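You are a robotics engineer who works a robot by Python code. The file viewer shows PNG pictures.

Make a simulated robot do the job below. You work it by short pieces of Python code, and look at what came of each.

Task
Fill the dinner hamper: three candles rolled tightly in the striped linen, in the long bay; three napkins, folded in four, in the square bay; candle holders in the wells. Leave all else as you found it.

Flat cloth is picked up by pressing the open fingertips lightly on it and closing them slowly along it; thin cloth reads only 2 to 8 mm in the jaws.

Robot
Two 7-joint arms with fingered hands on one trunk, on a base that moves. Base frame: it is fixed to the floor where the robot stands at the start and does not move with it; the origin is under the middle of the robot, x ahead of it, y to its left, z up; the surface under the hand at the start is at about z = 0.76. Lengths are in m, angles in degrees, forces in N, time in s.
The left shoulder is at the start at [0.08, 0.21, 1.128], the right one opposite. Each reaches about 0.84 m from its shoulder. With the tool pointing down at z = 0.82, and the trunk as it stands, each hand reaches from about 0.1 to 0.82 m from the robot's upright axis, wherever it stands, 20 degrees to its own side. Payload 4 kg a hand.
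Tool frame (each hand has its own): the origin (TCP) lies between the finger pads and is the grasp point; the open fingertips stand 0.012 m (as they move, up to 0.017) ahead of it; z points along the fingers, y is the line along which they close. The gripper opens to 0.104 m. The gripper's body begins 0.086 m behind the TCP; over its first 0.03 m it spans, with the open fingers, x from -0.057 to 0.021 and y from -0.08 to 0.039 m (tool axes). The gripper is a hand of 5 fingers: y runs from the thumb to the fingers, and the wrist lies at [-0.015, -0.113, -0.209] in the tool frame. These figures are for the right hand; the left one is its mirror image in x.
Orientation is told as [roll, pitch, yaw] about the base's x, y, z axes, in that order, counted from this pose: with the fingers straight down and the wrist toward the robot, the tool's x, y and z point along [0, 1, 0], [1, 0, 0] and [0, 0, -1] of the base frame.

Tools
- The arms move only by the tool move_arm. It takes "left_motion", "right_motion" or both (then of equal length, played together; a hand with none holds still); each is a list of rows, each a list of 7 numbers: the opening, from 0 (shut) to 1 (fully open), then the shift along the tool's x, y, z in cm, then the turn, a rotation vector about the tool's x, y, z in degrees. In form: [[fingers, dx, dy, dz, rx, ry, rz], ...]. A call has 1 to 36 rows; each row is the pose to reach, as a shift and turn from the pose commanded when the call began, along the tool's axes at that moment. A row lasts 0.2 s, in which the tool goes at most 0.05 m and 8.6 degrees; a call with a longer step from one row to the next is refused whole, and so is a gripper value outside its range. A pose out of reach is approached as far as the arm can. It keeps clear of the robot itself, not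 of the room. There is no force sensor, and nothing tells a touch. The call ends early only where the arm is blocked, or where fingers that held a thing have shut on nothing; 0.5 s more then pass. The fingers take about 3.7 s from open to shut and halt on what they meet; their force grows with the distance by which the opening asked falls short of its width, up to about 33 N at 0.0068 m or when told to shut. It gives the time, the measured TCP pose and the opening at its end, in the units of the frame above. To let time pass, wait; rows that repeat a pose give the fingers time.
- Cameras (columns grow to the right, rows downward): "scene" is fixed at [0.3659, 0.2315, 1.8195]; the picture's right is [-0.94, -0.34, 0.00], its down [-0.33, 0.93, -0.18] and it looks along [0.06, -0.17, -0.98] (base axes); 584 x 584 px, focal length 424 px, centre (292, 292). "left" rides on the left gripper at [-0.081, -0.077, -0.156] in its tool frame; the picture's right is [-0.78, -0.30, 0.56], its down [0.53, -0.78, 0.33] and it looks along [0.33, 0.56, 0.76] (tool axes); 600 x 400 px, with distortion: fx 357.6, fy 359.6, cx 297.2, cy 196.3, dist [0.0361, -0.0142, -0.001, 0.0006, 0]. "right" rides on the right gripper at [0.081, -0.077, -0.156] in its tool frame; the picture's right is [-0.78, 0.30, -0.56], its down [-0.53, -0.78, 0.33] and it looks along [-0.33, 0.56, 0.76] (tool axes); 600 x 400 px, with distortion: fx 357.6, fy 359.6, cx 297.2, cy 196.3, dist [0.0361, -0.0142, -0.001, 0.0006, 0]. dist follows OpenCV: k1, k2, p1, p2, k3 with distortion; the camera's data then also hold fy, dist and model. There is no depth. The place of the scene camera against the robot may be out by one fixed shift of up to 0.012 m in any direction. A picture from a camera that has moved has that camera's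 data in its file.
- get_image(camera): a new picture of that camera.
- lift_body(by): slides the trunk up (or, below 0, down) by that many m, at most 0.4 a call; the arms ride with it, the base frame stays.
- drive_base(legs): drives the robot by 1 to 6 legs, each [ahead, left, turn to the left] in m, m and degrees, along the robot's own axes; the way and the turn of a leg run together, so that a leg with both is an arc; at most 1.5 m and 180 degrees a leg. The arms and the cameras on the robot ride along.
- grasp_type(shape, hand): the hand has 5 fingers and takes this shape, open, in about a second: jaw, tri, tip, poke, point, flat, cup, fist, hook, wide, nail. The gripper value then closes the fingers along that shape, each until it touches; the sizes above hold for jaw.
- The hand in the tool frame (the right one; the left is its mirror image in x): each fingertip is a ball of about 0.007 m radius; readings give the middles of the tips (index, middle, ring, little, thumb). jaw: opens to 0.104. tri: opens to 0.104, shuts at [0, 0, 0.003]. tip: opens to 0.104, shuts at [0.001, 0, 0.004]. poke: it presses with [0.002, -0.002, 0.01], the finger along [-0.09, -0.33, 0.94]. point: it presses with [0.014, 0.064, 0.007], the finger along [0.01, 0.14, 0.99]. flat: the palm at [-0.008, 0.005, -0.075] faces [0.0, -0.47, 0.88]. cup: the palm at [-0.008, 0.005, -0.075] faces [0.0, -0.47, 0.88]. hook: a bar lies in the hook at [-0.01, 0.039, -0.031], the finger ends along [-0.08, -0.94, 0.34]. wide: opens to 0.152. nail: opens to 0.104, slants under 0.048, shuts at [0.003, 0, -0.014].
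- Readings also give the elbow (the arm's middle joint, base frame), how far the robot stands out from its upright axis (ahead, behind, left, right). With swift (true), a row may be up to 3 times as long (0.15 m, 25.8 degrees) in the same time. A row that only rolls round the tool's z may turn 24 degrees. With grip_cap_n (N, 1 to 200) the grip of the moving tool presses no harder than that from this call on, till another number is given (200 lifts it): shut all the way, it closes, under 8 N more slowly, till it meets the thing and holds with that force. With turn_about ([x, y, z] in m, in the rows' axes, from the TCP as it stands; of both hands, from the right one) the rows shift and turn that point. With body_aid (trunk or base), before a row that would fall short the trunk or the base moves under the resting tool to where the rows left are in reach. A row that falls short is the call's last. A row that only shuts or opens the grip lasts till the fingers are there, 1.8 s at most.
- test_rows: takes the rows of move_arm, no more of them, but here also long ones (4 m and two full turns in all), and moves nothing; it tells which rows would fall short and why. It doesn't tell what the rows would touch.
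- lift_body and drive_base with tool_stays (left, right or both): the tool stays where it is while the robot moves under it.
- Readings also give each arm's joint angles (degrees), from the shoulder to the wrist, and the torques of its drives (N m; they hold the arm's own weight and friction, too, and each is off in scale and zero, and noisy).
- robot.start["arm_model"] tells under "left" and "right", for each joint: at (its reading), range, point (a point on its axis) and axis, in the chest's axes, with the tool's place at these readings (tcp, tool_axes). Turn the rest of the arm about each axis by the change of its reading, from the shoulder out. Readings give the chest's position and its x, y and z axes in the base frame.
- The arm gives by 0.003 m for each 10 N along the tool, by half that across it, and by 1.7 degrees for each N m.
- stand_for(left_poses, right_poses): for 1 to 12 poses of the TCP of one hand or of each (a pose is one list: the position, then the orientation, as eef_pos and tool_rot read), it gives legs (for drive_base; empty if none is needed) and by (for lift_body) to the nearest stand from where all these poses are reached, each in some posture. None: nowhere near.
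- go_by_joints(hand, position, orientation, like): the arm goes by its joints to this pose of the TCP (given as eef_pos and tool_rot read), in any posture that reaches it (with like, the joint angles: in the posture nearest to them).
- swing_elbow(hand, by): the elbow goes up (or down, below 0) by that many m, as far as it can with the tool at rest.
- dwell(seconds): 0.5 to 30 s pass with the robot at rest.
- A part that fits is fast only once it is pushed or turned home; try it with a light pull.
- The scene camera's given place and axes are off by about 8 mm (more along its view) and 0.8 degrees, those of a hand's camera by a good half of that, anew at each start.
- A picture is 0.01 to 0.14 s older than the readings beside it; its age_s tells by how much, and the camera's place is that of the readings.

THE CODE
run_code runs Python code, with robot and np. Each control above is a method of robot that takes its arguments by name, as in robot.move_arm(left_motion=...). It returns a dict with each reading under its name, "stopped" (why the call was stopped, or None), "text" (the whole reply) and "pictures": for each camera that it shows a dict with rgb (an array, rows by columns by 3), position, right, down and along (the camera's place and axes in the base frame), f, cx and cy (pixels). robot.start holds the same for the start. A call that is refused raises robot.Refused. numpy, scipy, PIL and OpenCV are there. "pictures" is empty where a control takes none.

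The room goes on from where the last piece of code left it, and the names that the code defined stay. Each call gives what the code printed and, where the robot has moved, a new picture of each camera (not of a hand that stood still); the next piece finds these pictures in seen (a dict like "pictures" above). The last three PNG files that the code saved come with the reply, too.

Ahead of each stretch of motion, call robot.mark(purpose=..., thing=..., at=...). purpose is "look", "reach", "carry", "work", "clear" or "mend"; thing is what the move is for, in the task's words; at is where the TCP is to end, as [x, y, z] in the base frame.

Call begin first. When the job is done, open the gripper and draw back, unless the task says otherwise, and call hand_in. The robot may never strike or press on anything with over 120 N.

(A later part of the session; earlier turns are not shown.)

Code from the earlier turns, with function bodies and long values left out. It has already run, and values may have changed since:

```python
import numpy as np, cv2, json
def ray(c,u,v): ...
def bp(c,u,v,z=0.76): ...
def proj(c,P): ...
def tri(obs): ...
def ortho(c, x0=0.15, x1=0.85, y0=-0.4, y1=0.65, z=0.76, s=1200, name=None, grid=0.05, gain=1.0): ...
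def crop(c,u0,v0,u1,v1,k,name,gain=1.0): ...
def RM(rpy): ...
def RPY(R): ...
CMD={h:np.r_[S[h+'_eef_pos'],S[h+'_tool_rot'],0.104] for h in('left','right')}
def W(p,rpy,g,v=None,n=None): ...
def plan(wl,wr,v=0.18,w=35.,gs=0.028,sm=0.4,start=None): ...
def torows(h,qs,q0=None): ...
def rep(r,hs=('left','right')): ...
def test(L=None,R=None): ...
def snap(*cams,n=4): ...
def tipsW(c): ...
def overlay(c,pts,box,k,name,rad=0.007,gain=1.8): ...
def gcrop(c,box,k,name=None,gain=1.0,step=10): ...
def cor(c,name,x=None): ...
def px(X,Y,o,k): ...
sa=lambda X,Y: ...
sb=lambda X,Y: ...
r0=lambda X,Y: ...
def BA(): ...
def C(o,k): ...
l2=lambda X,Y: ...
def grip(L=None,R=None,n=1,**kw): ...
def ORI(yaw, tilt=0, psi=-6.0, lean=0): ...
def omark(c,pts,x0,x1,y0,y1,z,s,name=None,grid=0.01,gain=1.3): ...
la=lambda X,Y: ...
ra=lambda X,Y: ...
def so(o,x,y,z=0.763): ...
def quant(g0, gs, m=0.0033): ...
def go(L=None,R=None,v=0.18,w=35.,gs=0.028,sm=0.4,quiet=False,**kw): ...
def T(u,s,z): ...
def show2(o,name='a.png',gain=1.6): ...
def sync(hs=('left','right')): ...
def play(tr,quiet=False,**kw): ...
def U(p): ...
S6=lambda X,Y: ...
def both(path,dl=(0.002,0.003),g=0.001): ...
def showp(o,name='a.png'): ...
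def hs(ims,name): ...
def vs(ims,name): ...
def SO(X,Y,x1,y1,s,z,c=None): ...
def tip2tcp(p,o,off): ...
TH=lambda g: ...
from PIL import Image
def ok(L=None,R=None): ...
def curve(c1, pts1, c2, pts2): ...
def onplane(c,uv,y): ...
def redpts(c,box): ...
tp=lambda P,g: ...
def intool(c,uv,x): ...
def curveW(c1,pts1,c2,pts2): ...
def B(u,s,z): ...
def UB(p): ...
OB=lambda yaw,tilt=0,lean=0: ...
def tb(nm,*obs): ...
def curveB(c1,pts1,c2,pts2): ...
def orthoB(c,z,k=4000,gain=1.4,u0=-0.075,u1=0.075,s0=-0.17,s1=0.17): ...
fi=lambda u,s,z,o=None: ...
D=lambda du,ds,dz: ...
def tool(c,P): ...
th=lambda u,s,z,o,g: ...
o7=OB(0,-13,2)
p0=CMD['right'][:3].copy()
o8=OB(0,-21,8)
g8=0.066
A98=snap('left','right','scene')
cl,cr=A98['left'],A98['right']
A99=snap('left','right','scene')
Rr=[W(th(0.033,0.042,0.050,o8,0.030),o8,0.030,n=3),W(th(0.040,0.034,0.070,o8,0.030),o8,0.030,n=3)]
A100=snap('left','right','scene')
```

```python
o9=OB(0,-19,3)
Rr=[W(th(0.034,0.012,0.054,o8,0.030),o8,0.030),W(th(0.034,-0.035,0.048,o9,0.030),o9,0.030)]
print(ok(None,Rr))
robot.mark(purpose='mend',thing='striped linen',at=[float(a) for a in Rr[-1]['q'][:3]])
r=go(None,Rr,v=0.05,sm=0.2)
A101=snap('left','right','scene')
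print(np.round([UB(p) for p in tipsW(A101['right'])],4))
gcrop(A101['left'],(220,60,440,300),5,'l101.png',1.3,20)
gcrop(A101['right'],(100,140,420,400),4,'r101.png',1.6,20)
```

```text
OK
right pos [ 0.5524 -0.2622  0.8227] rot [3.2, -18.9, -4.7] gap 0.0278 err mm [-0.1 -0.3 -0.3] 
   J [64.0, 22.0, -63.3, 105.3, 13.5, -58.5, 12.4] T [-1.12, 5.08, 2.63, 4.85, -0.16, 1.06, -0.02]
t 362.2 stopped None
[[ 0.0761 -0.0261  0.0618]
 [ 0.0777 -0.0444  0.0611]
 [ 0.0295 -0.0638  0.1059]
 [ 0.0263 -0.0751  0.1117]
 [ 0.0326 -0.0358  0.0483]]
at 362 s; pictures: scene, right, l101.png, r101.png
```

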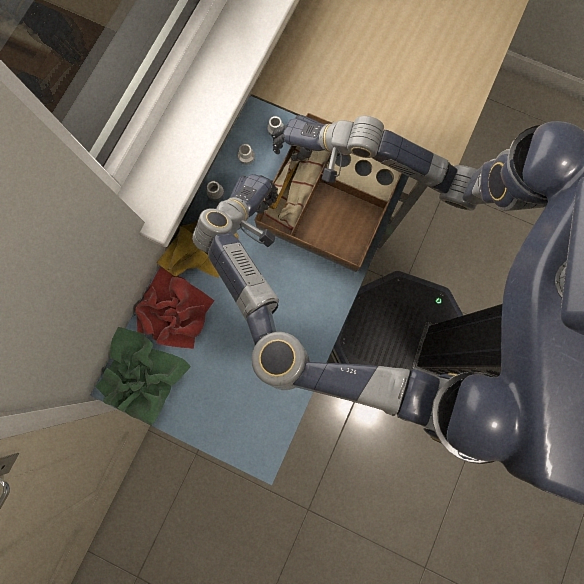

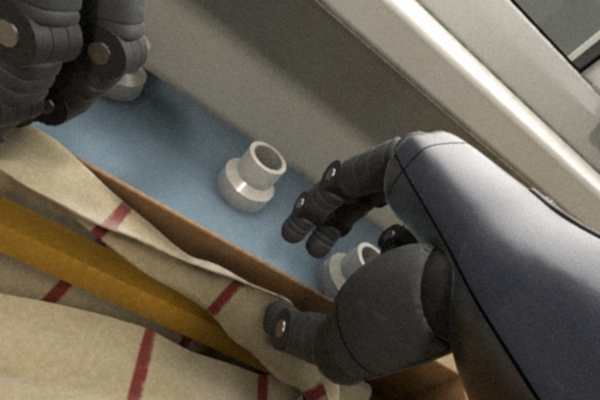

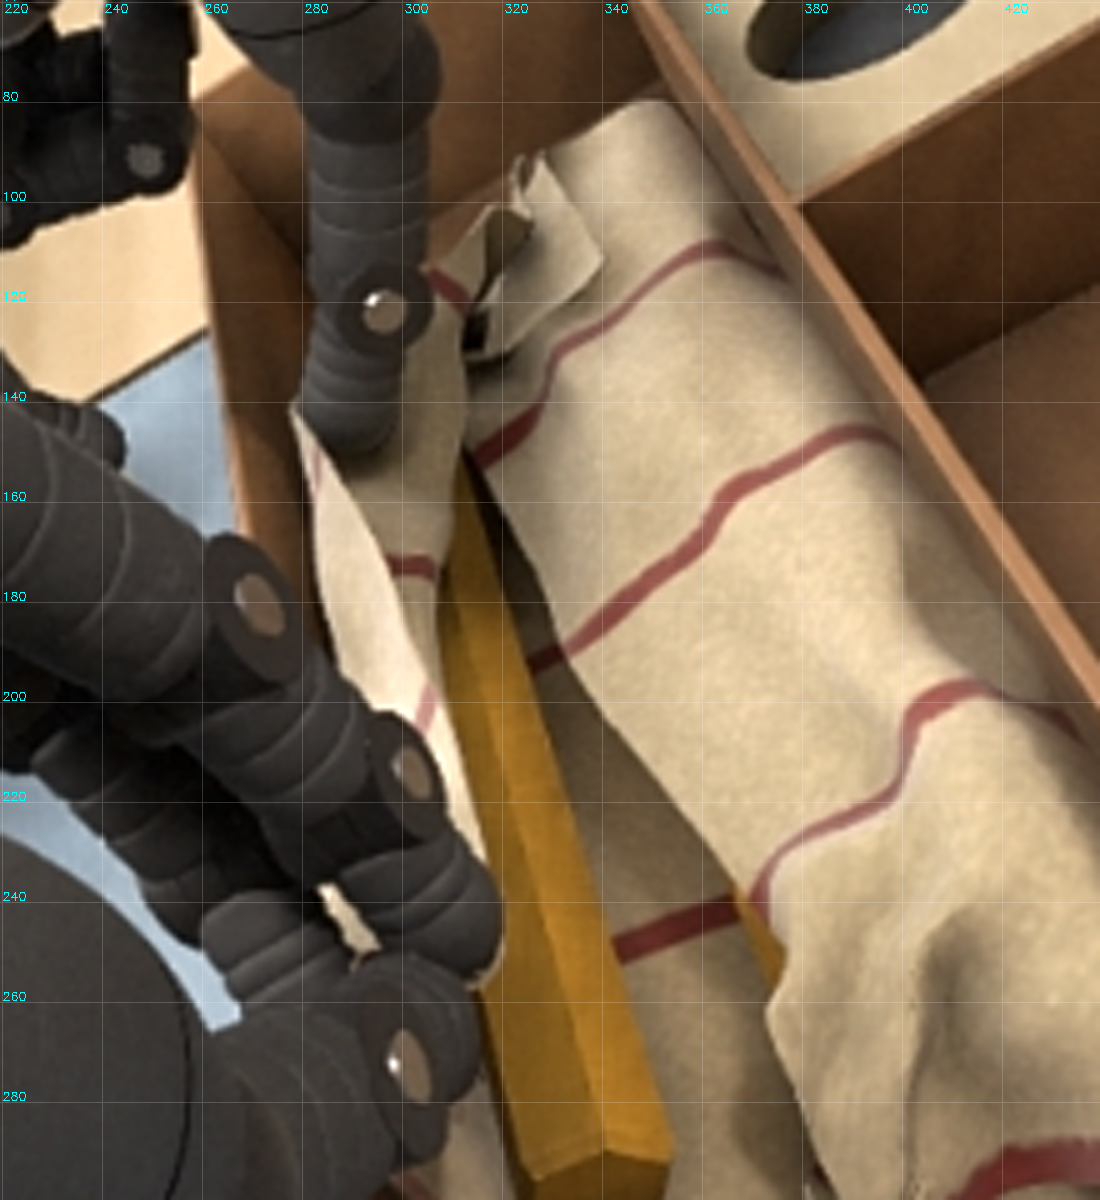

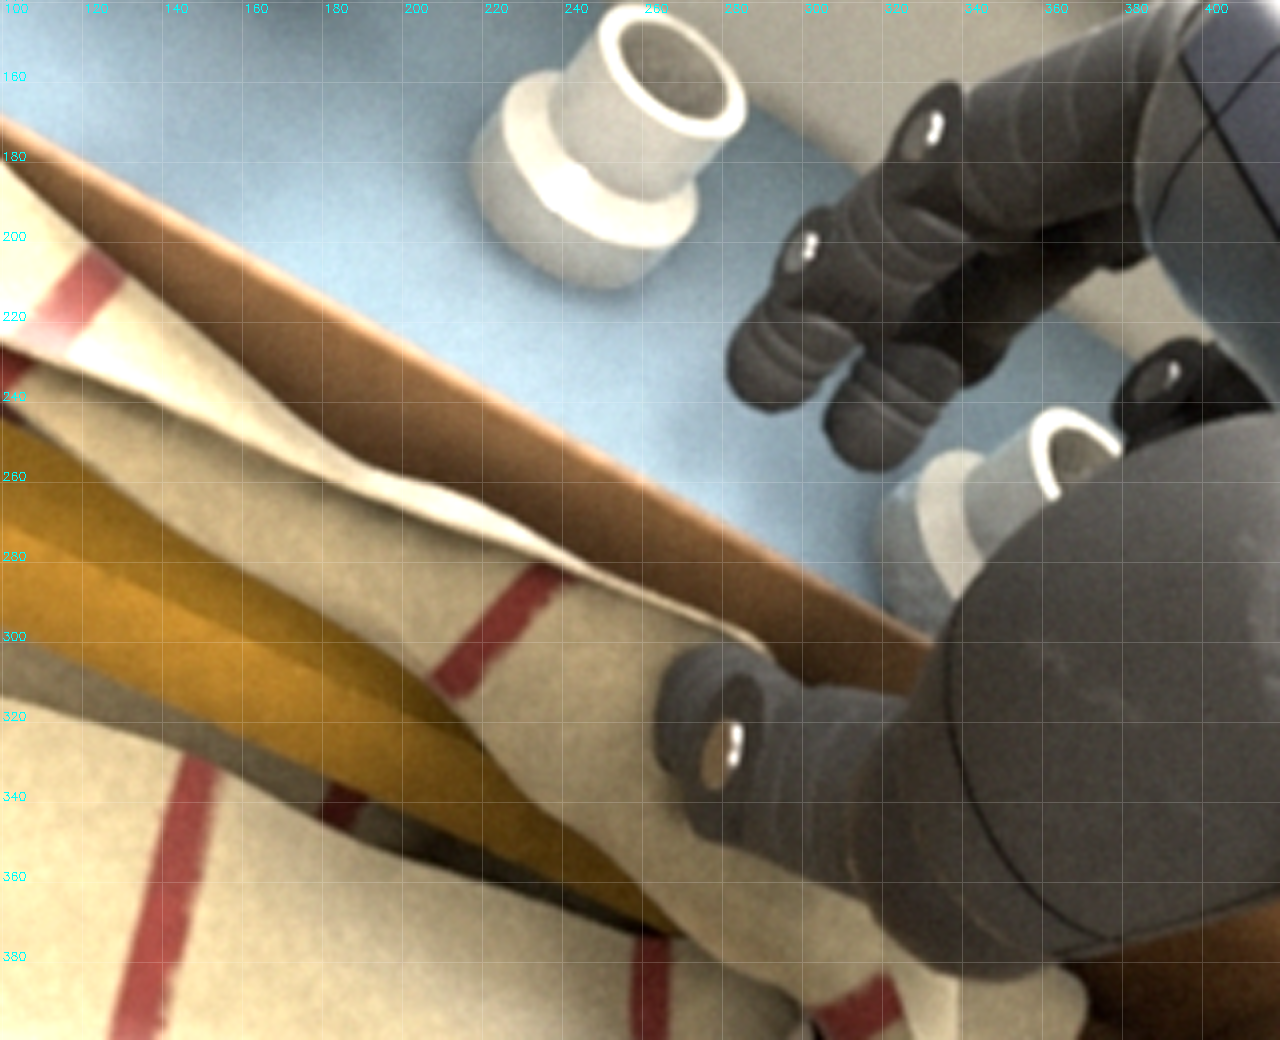

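```python
cl,cr=A101['left'],A101['right']
tb('s3 end',(cl,283,152),(cr,237,282))
tb('edge at thumb',(cl,278,140),(cr,287,298))
tb('s3 bottom',(cl,306,173),(cr,211,312))
tb('s2 end',(cl,306,196),(cr,110,225))
tb('s4 end',(cl,305,114),(cr,320,384))
tb('s4 bottom',(cl,313,121),(cr,304,396))
tb('near s3 edge',(cl,333,189),(cr,149,330))
tb('near s4 edge',(cl,315,152),(cr,263,374))
tb('thumb IP',(cl,296.5,122),(cr,279,327))
print('exp',UB(A101['right']['tcp'][:3]+RM(A101['right']['tcp'][3:6])@np.array([0.008,-0.033,-0.017])))
Image.fromarray(orthoB(A101['scene'],0.03)).save('o101.png')
gcrop(A101['left'],(260,80,350,180),11,'l101.png',1.3,10)
```

```text
s3 end [ 0.0332 -0.0094  0.0573] [0.0061 0.0061]
edge at thumb [ 0.0396 -0.0381  0.0528] [0.0041 0.0041]
s3 bottom [ 0.0298 -0.01    0.0291] [0.0044 0.0044]
s2 end [0.0248 0.0487 0.0591] [0.0036 0.0036]
s4 end [ 0.012  -0.0686  0.0435] [0.0043 0.0043]
s4 bottom [ 0.0087 -0.0663  0.0342] [0.0046 0.0046]
near s3 edge [0.0143 0.012  0.0197] [0.0042 0.0042]
near s4 edge [ 0.0214 -0.0536  0.0119] [0.0043 0.0043]
thumb IP [ 0.016  -0.0308  0.063 ] [0.0043 0.0043]
exp [ 0.0169 -0.0284  0.0635]
at 362 s; pictures: o101.png, l101.png
```

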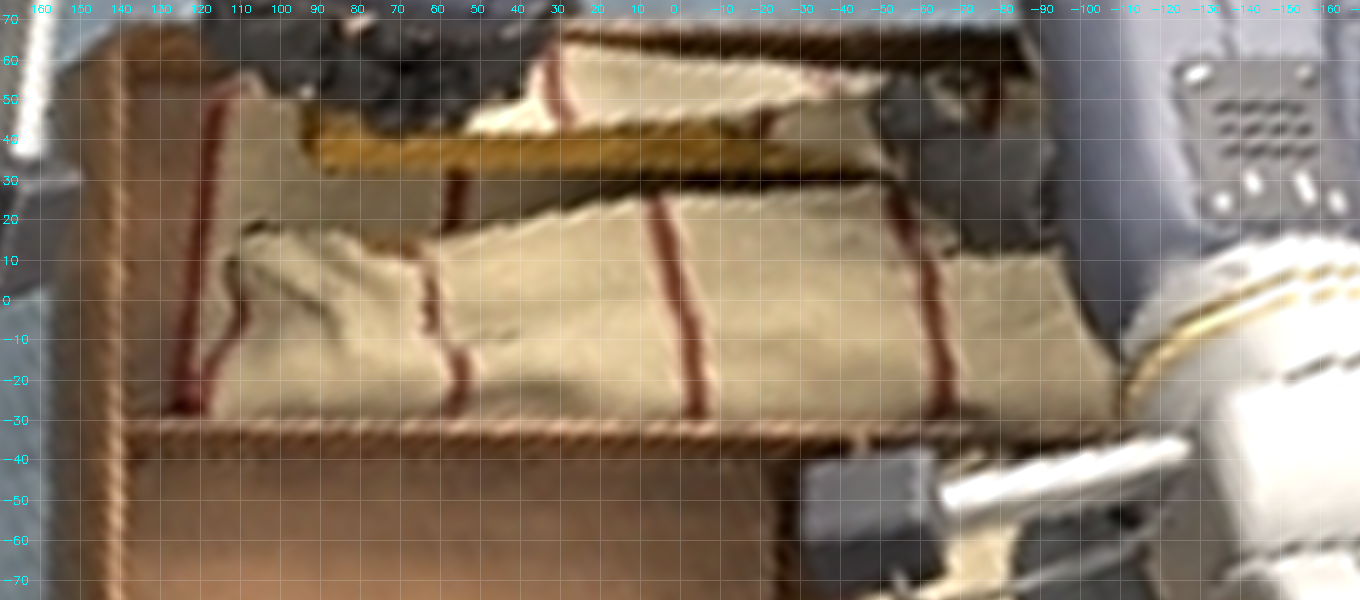

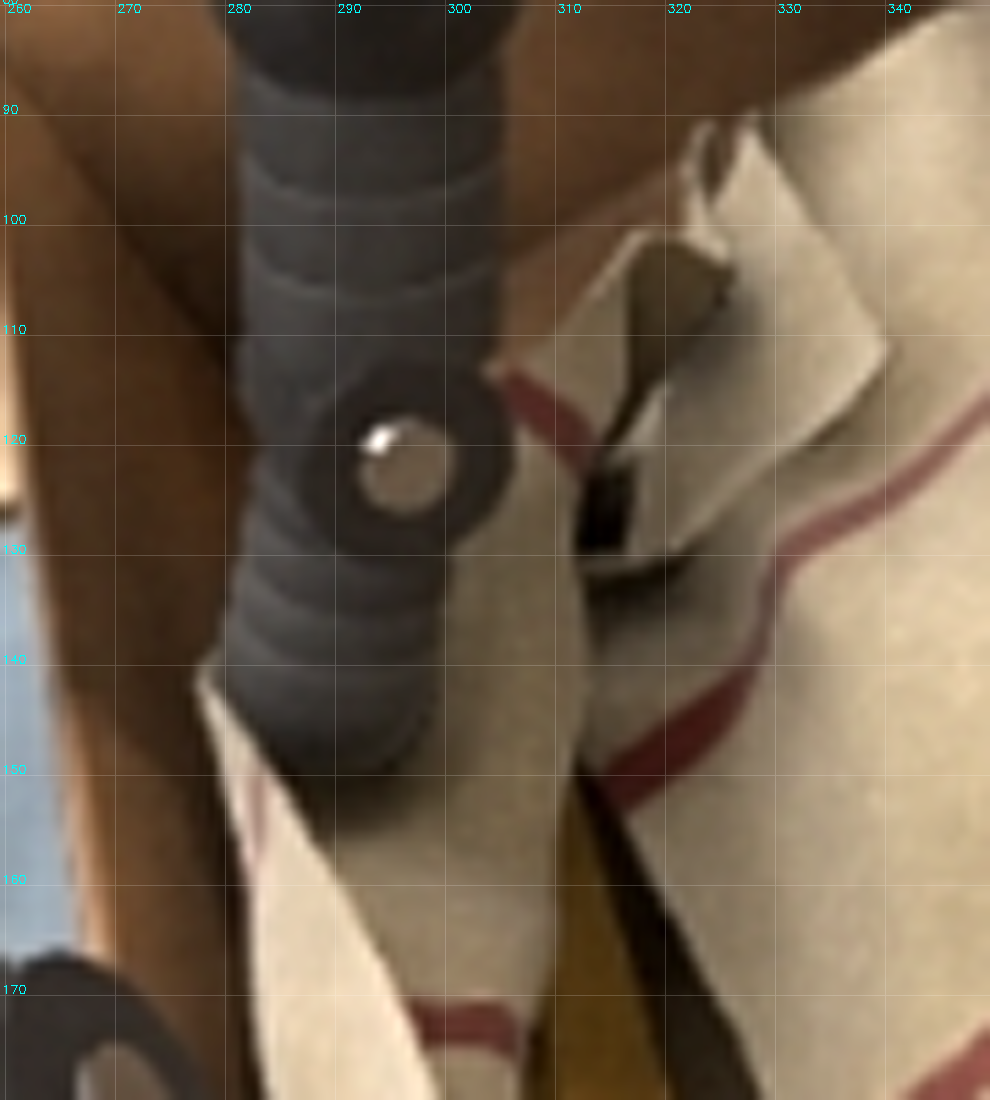

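```python
Rr=[W(th(0.024,-0.038,0.045,o9,0.036),o9,0.036,n=2),W(th(0.016,-0.042,0.0355,o9,0.040),o9,0.040,n=2)]
print(ok(None,Rr))
robot.mark(purpose='reach',thing='striped linen',at=[float(a) for a in Rr[-1]['q'][:3]])
r=go(None,Rr,v=0.05,sm=0.2)
A102=snap('left','right','scene')
print(np.round([UB(p) for p in tipsW(A102['right'])],4))
gcrop(A102['left'],(250,70,390,230),7,'l102.png',1.3,20)
gcrop(A102['right'],(140,180,400,400),5,'r102.png',1.6,20)
```

```text
OK
right pos [ 0.5386 -0.2679  0.8119] rot [3.1, -19.0, -4.6] gap 0.038 err mm [-0.1 -0.1 -0.2] 
   J [69.2, 17.1, -64.7, 106.7, 13.9, -57.1, 6.8] T [-0.55, 3.86, 1.69, 4.76, -0.1, 1.09, -0.07]
t 363.6 stopped None
[[ 0.0672 -0.0328  0.052 ]
 [ 0.0679 -0.0502  0.051 ]
 [ 0.0161 -0.0706  0.0951]
 [ 0.013  -0.0819  0.1009]
 [ 0.0146 -0.0421  0.0351]]
at 364 s; pictures: scene, right, l102.png, r102.png
```

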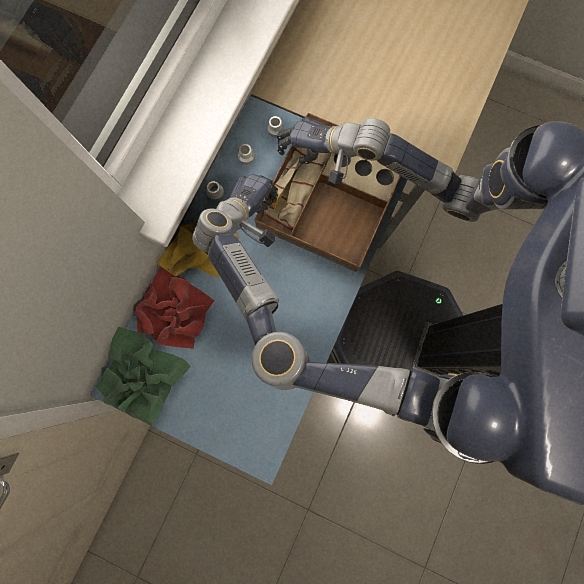

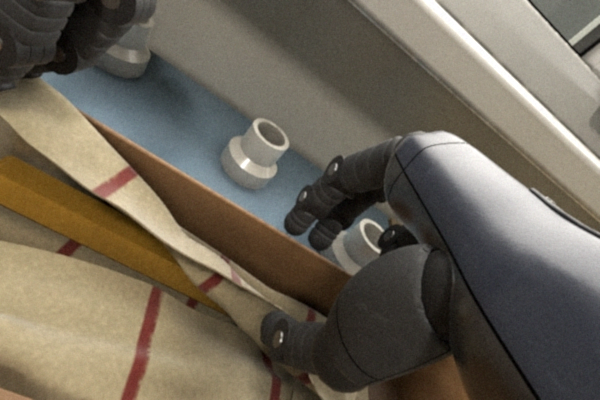

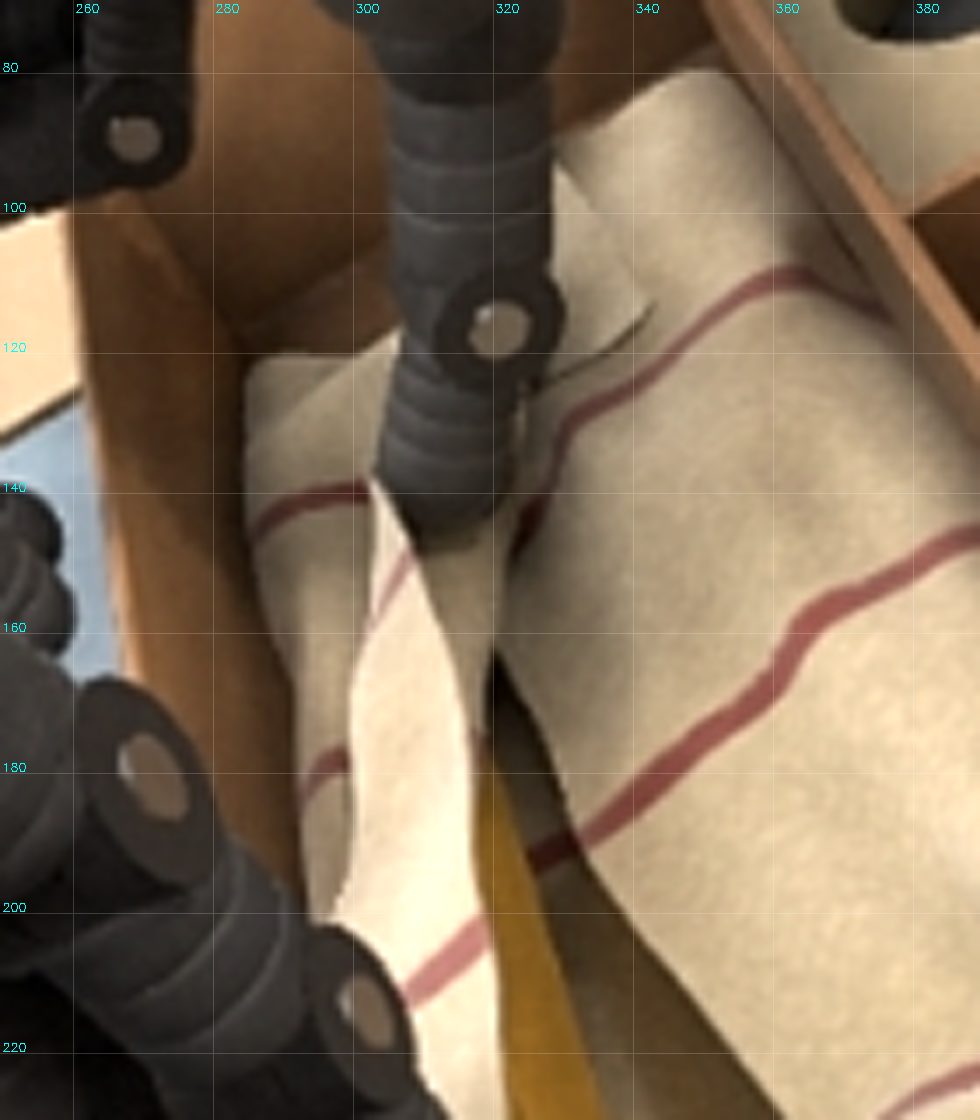

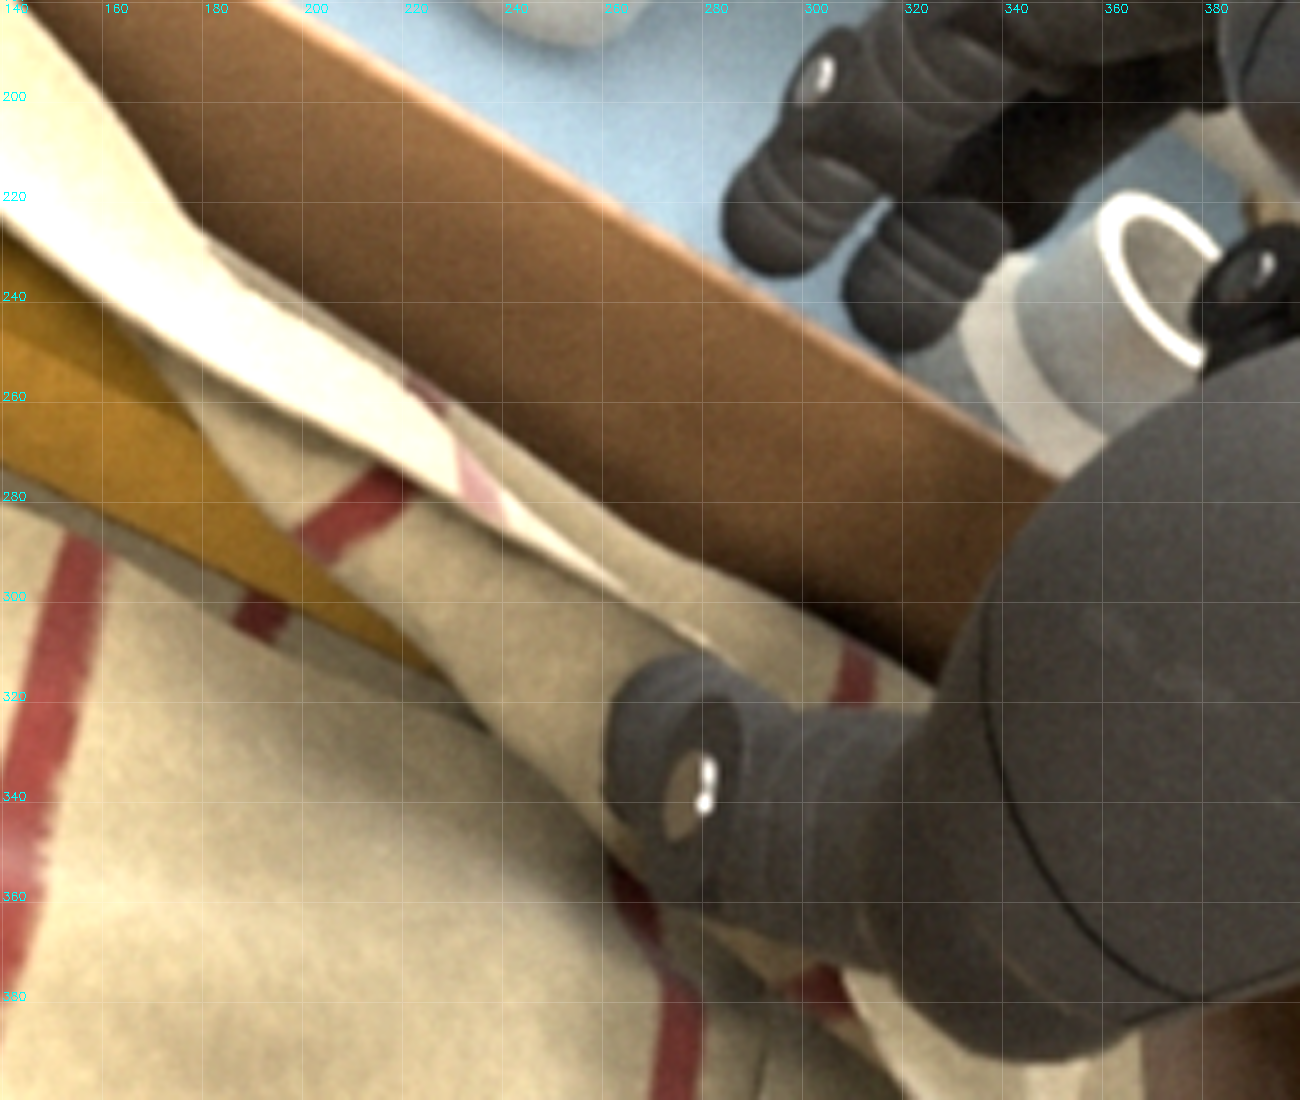

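```python
oa=OB(0,-40,2);ob=OB(0,-19,2)
Rr=[W(th(0.018,-0.041,0.0405,oa,0.032),oa,0.032),W(th(0.0165,-0.040,0.0405,oa,0.026),oa,0.026),W(th(0.005,-0.039,0.038,oa,0.026),oa,0.026,v=0.03),W(th(0.0045,-0.038,0.0292,ob,0.0145),ob,0.0145)]
print(ok(None,Rr))
tr=plan(None,Rr,0.05,30,0.028,0.1)['right']
for q in tr:
    print('th',UB(q[:3]+RM(q[3:6])@np.array([0,-q[6]/2-0.007,0.003])),'mid',UB(q[:3]+RM(q[3:6])@np.array([-0.009,q[6]/2+0.007,0.004])))
```

```text
OK
th [ 0.0163 -0.0418  0.0362] mid [ 0.0649 -0.0507  0.0555]
th [ 0.0168 -0.0415  0.0373] mid [ 0.0613 -0.0505  0.0605]
th [ 0.0174 -0.0412  0.0388] mid [ 0.0576 -0.0502  0.0651]
th [ 0.0178 -0.0409  0.0404] mid [ 0.0536 -0.0499  0.0685]
th [ 0.0163 -0.0401  0.0404] mid [ 0.0482 -0.049   0.0654]
th [ 0.0111 -0.0395  0.0393] mid [ 0.0426 -0.0485  0.064 ]
th [ 0.0057 -0.0391  0.0381] mid [ 0.0372 -0.048   0.0626]
th [ 0.0045 -0.0388  0.036 ] mid [ 0.0358 -0.0477  0.0561]
th [ 0.0043 -0.0385  0.0337] mid [ 0.0346 -0.0474  0.049 ]
th [ 0.0043 -0.0382  0.0312] mid [ 0.0332 -0.0472  0.0422]
th [ 0.0045 -0.038   0.0292] mid [ 0.0319 -0.047   0.0372]
at 364 s; pictures: scene
```

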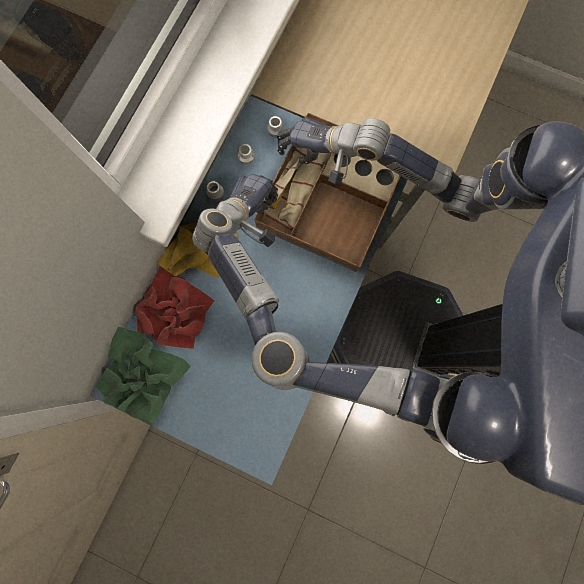

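```python
oa=OB(0,-43,2);ob=OB(0,-21,2)
Rr=[W(th(0.019,-0.041,0.0415,oa,0.032),oa,0.032),W(th(0.016,-0.040,0.0415,oa,0.028),oa,0.028),W(th(0.003,-0.039,0.0395,oa,0.026),oa,0.026,v=0.03),W(th(0.0035,-0.038,0.0295,ob,0.0145),ob,0.0145,n=5)]
print(ok(None,Rr))
tr=plan(None,Rr,0.05,30,0.028,0.1)['right']
print([tuple(UB(q[:3]+RM(q[3:6])@np.array([-0.009,q[6]/2+0.007,0.004]))[[0,2]].round(3).tolist()) for q in tr])
robot.mark(purpose='reach',thing='striped linen',at=[float(a) for a in Rr[-1]['q'][:3]])
r=go(None,Rr,v=0.05,w=30,sm=0.1)
A103=snap('left','right','scene')
print(np.round([UB(p) for p in tipsW(A103['right'])],4))
gcrop(A103['left'],(250,70,390,230),7,'l103.png',1.3,20)
gcrop(A103['right'],(140,180,400,400),5,'r103.png',1.6,20)
```

```text
OK
[(0.065, 0.056), (0.062, 0.061), (0.058, 0.066), (0.055, 0.07), (0.049, 0.07), (0.042, 0.068), (0.036, 0.067), (0.033, 0.063), (0.033, 0.058), (0.032, 0.053), (0.032, 0.047), (0.031, 0.042), (0.031, 0.038)]
right pos [ 0.5148 -0.2624  0.802 ] rot [1.8, -21.1, -4.7] gap 0.0174 err mm [ 0.5 -0.6 -0.4] 
   J [87.4, 4.6, -77.3, 110.8, 10.6, -53.7, -4.3] T [-0.97, 1.91, 0.83, 5.38, 0.13, 1.05, -0.03]
t 366.6 stopped None
[[ 0.0291 -0.0302  0.0397]
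 [ 0.0299 -0.0473  0.0391]
 [-0.0101 -0.0654  0.0861]
 [-0.0127 -0.0775  0.0919]
 [ 0.0066 -0.0373  0.0323]]
at 367 s; pictures: scene, right, l103.png, r103.png
```

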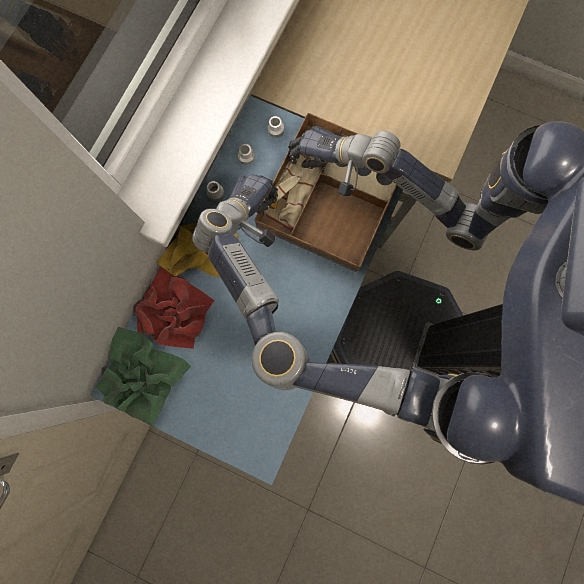

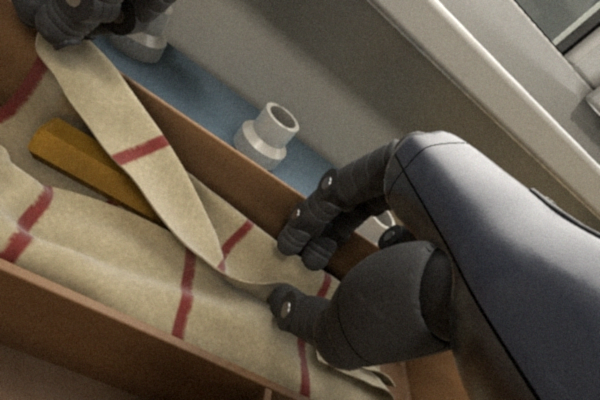

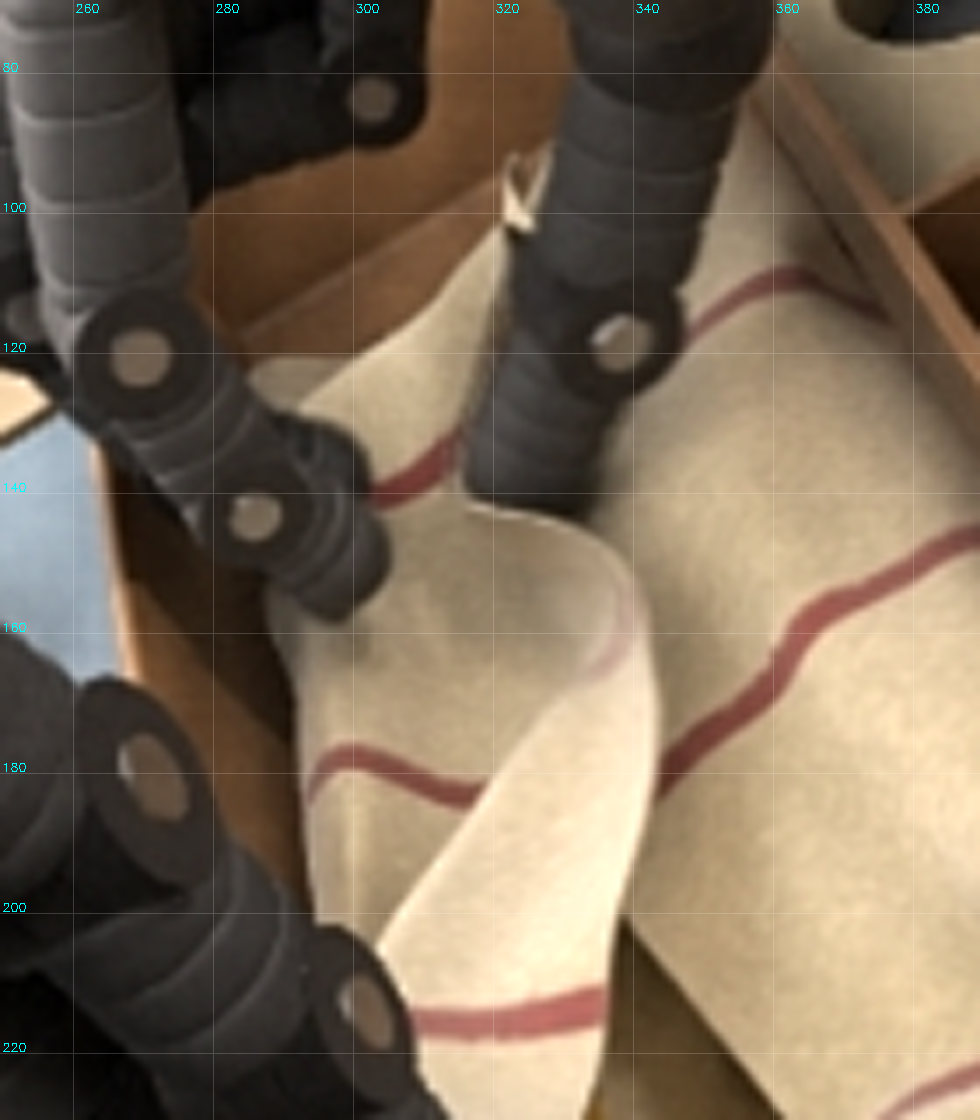

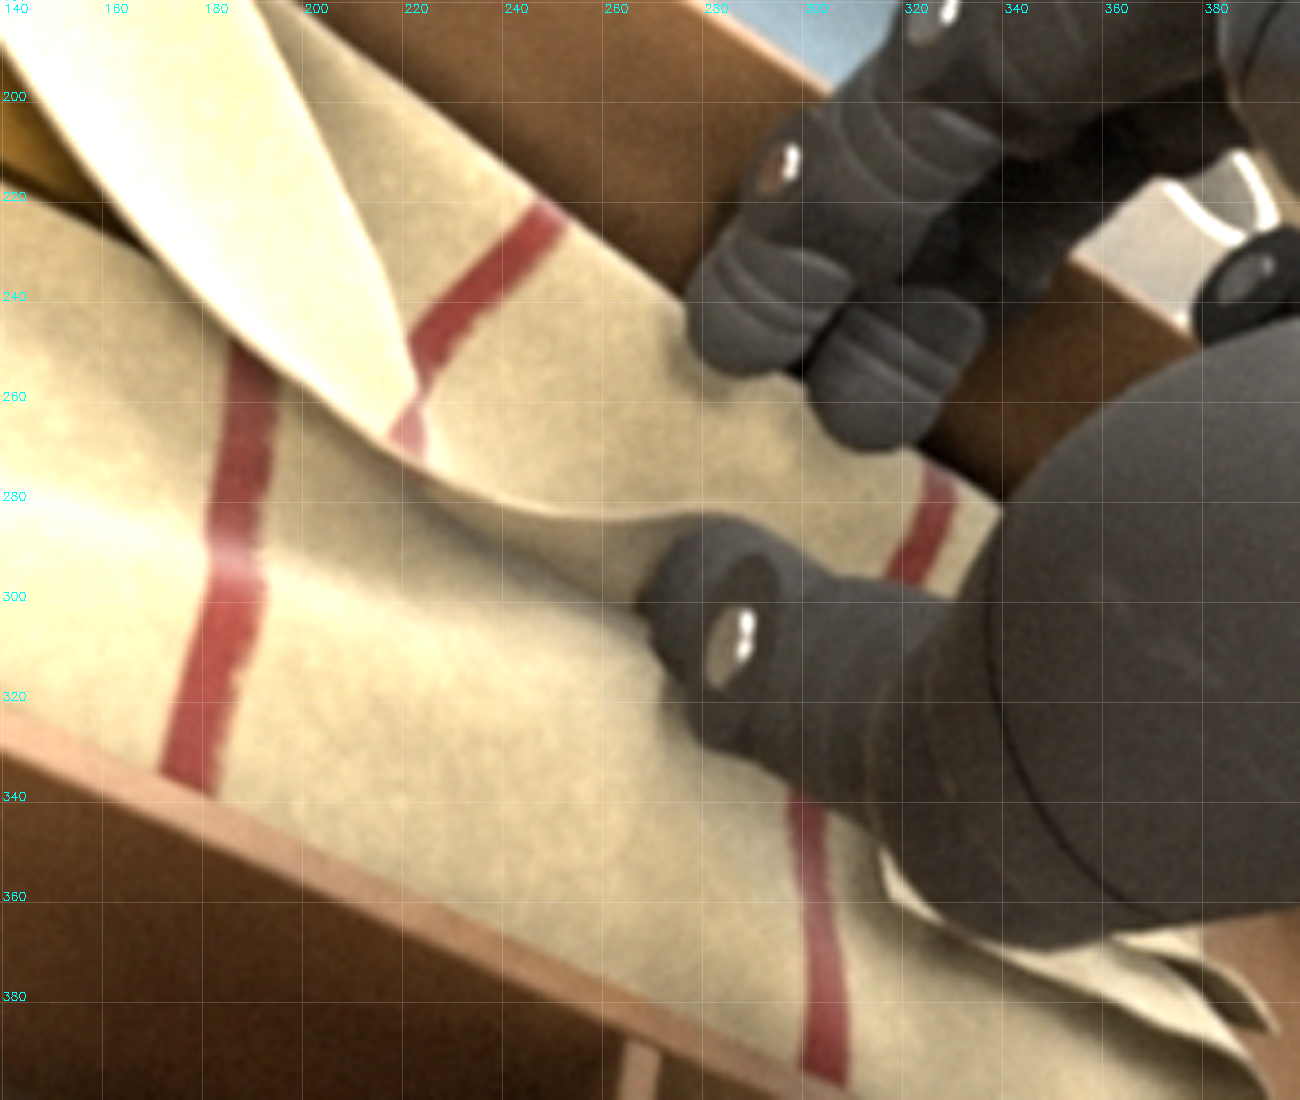

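```python
cl,cr=A103['left'],A103['right']
tb('s3 end',(cl,339,155),(cr,221,271))
tb('s2 end',(cl,336,212),(cr,114,160))
tb('edge at thumb',(cl,316,141),(cr,283,283))
tb('thumb IP',(cl,338,118),(cr,286,309.5))
print('exp',UB(A103['right']['tcp'][:3]+RM(A103['right']['tcp'][3:6])@np.array([0.008,-0.025,-0.016])))
print(UB(A103['right']['tcp'][:3]))
# left camera pixel offset seen on the right hand's known tips
for h in ['left','right']:
    print(h,np.round([proj(A103[h],p) for p in tipsW(A103['right'])[[0,1,4]]],1))
Image.fromarray(orthoB(A103['scene'],0.035)).save('o103.png')
gcrop(A103['right'],(0,20,340,360),4,'r103.png',1.2,20)
```

```text
s3 end [-0.0013 -0.0051  0.0311] [0.0048 0.0048]
s2 end [0.0132 0.0591 0.0422] [0.0037 0.0037]
edge at thumb [ 0.0138 -0.041   0.0285] [0.0051 0.0051]
thumb IP [-0.0127 -0.0361  0.0419] [0.0043 0.0043]
exp [-0.0128 -0.0312  0.0432]
[ 0.0163 -0.0387  0.037 ]
left [[302.  150.8]
 [298.6 140.6]
 [327.1 139.1]]
right [[290.  236.3]
 [313.9 250.9]
 [288.1 281.5]]
at 367 s; pictures: o103.png, r103.png
```

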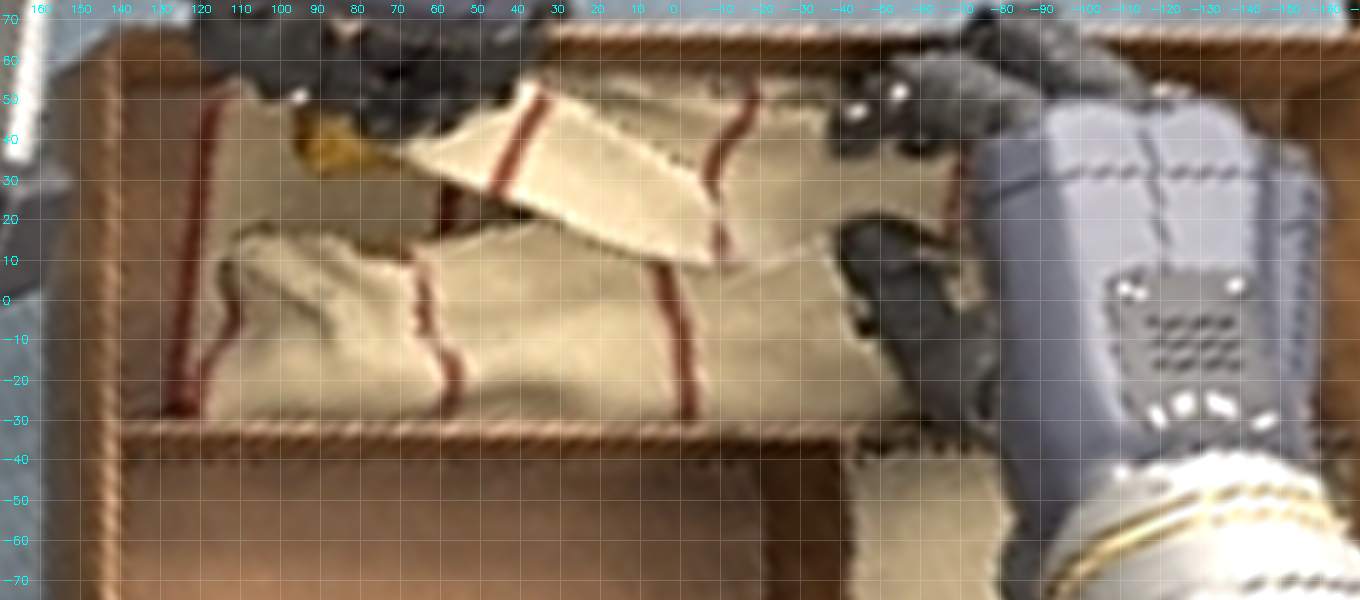

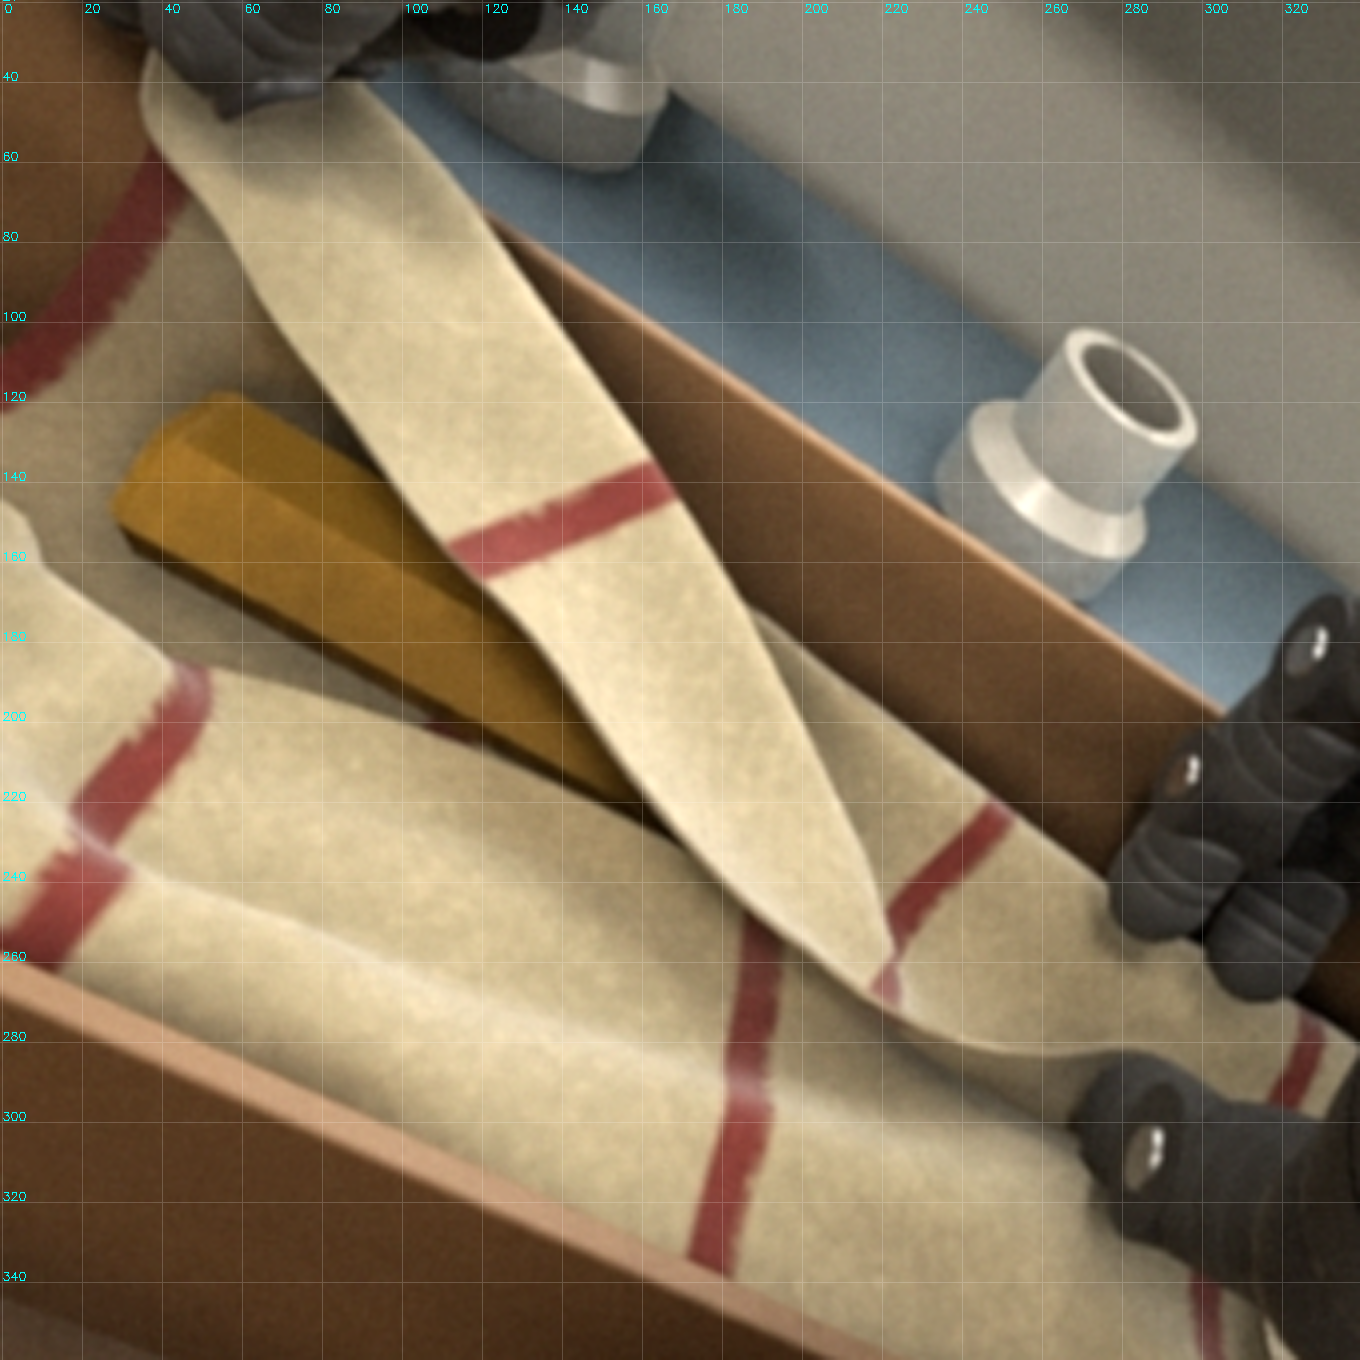

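```python
o4=OB(0,-27,6);o5=OB(0,-25,3);g=0.0145
Rr=[W(th(-0.006,-0.036,0.0335,ob,0.018),ob,0.018,n=2),W(th(-0.011,0.000,0.039,o4,0.028),o4,0.028),W(th(-0.009,0.042,0.038,o4,0.028),o4,0.028),W(th(-0.007,0.046,0.0305,o4,0.026),o4,0.026,v=0.03),W(th(0.0075,0.044,0.029,o4,g),o4,g,n=5)]
print(ok(None,Rr))
robot.mark(purpose='mend',thing='striped linen',at=[float(a) for a in Rr[-1]['q'][:3]])
r=go(None,Rr,v=0.07,sm=0.1)
A104=snap('left','right','scene')
print(np.round([UB(p) for p in tipsW(A104['right'])],4))
gcrop(A104['left'],(260,100,420,280),6,'l104.png',1.3,20)
gcrop(A104['right'],(180,160,400,380),5,'r104.png',1.6,20)
```

```text
OK
right pos [ 0.5245 -0.1807  0.8029] rot [6.0, -27.2, -4.9] gap 0.0114 err mm [ 0.4 -0.2 -0.2] 
   J [85.0, -18.3, -73.8, 110.3, 4.7, -43.1, -18.7] T [-0.65, -1.27, -1.43, 5.48, 0.19, 1.02, -0.02]
t 370.3 stopped None
[[ 0.0286  0.0515  0.0412]
 [ 0.0297  0.0347  0.0397]
 [-0.0136  0.0123  0.0889]
 [-0.0175 -0.      0.0918]
 [ 0.0155  0.0442  0.0361]]
at 370 s; pictures: scene, right, l104.png, r104.png
```

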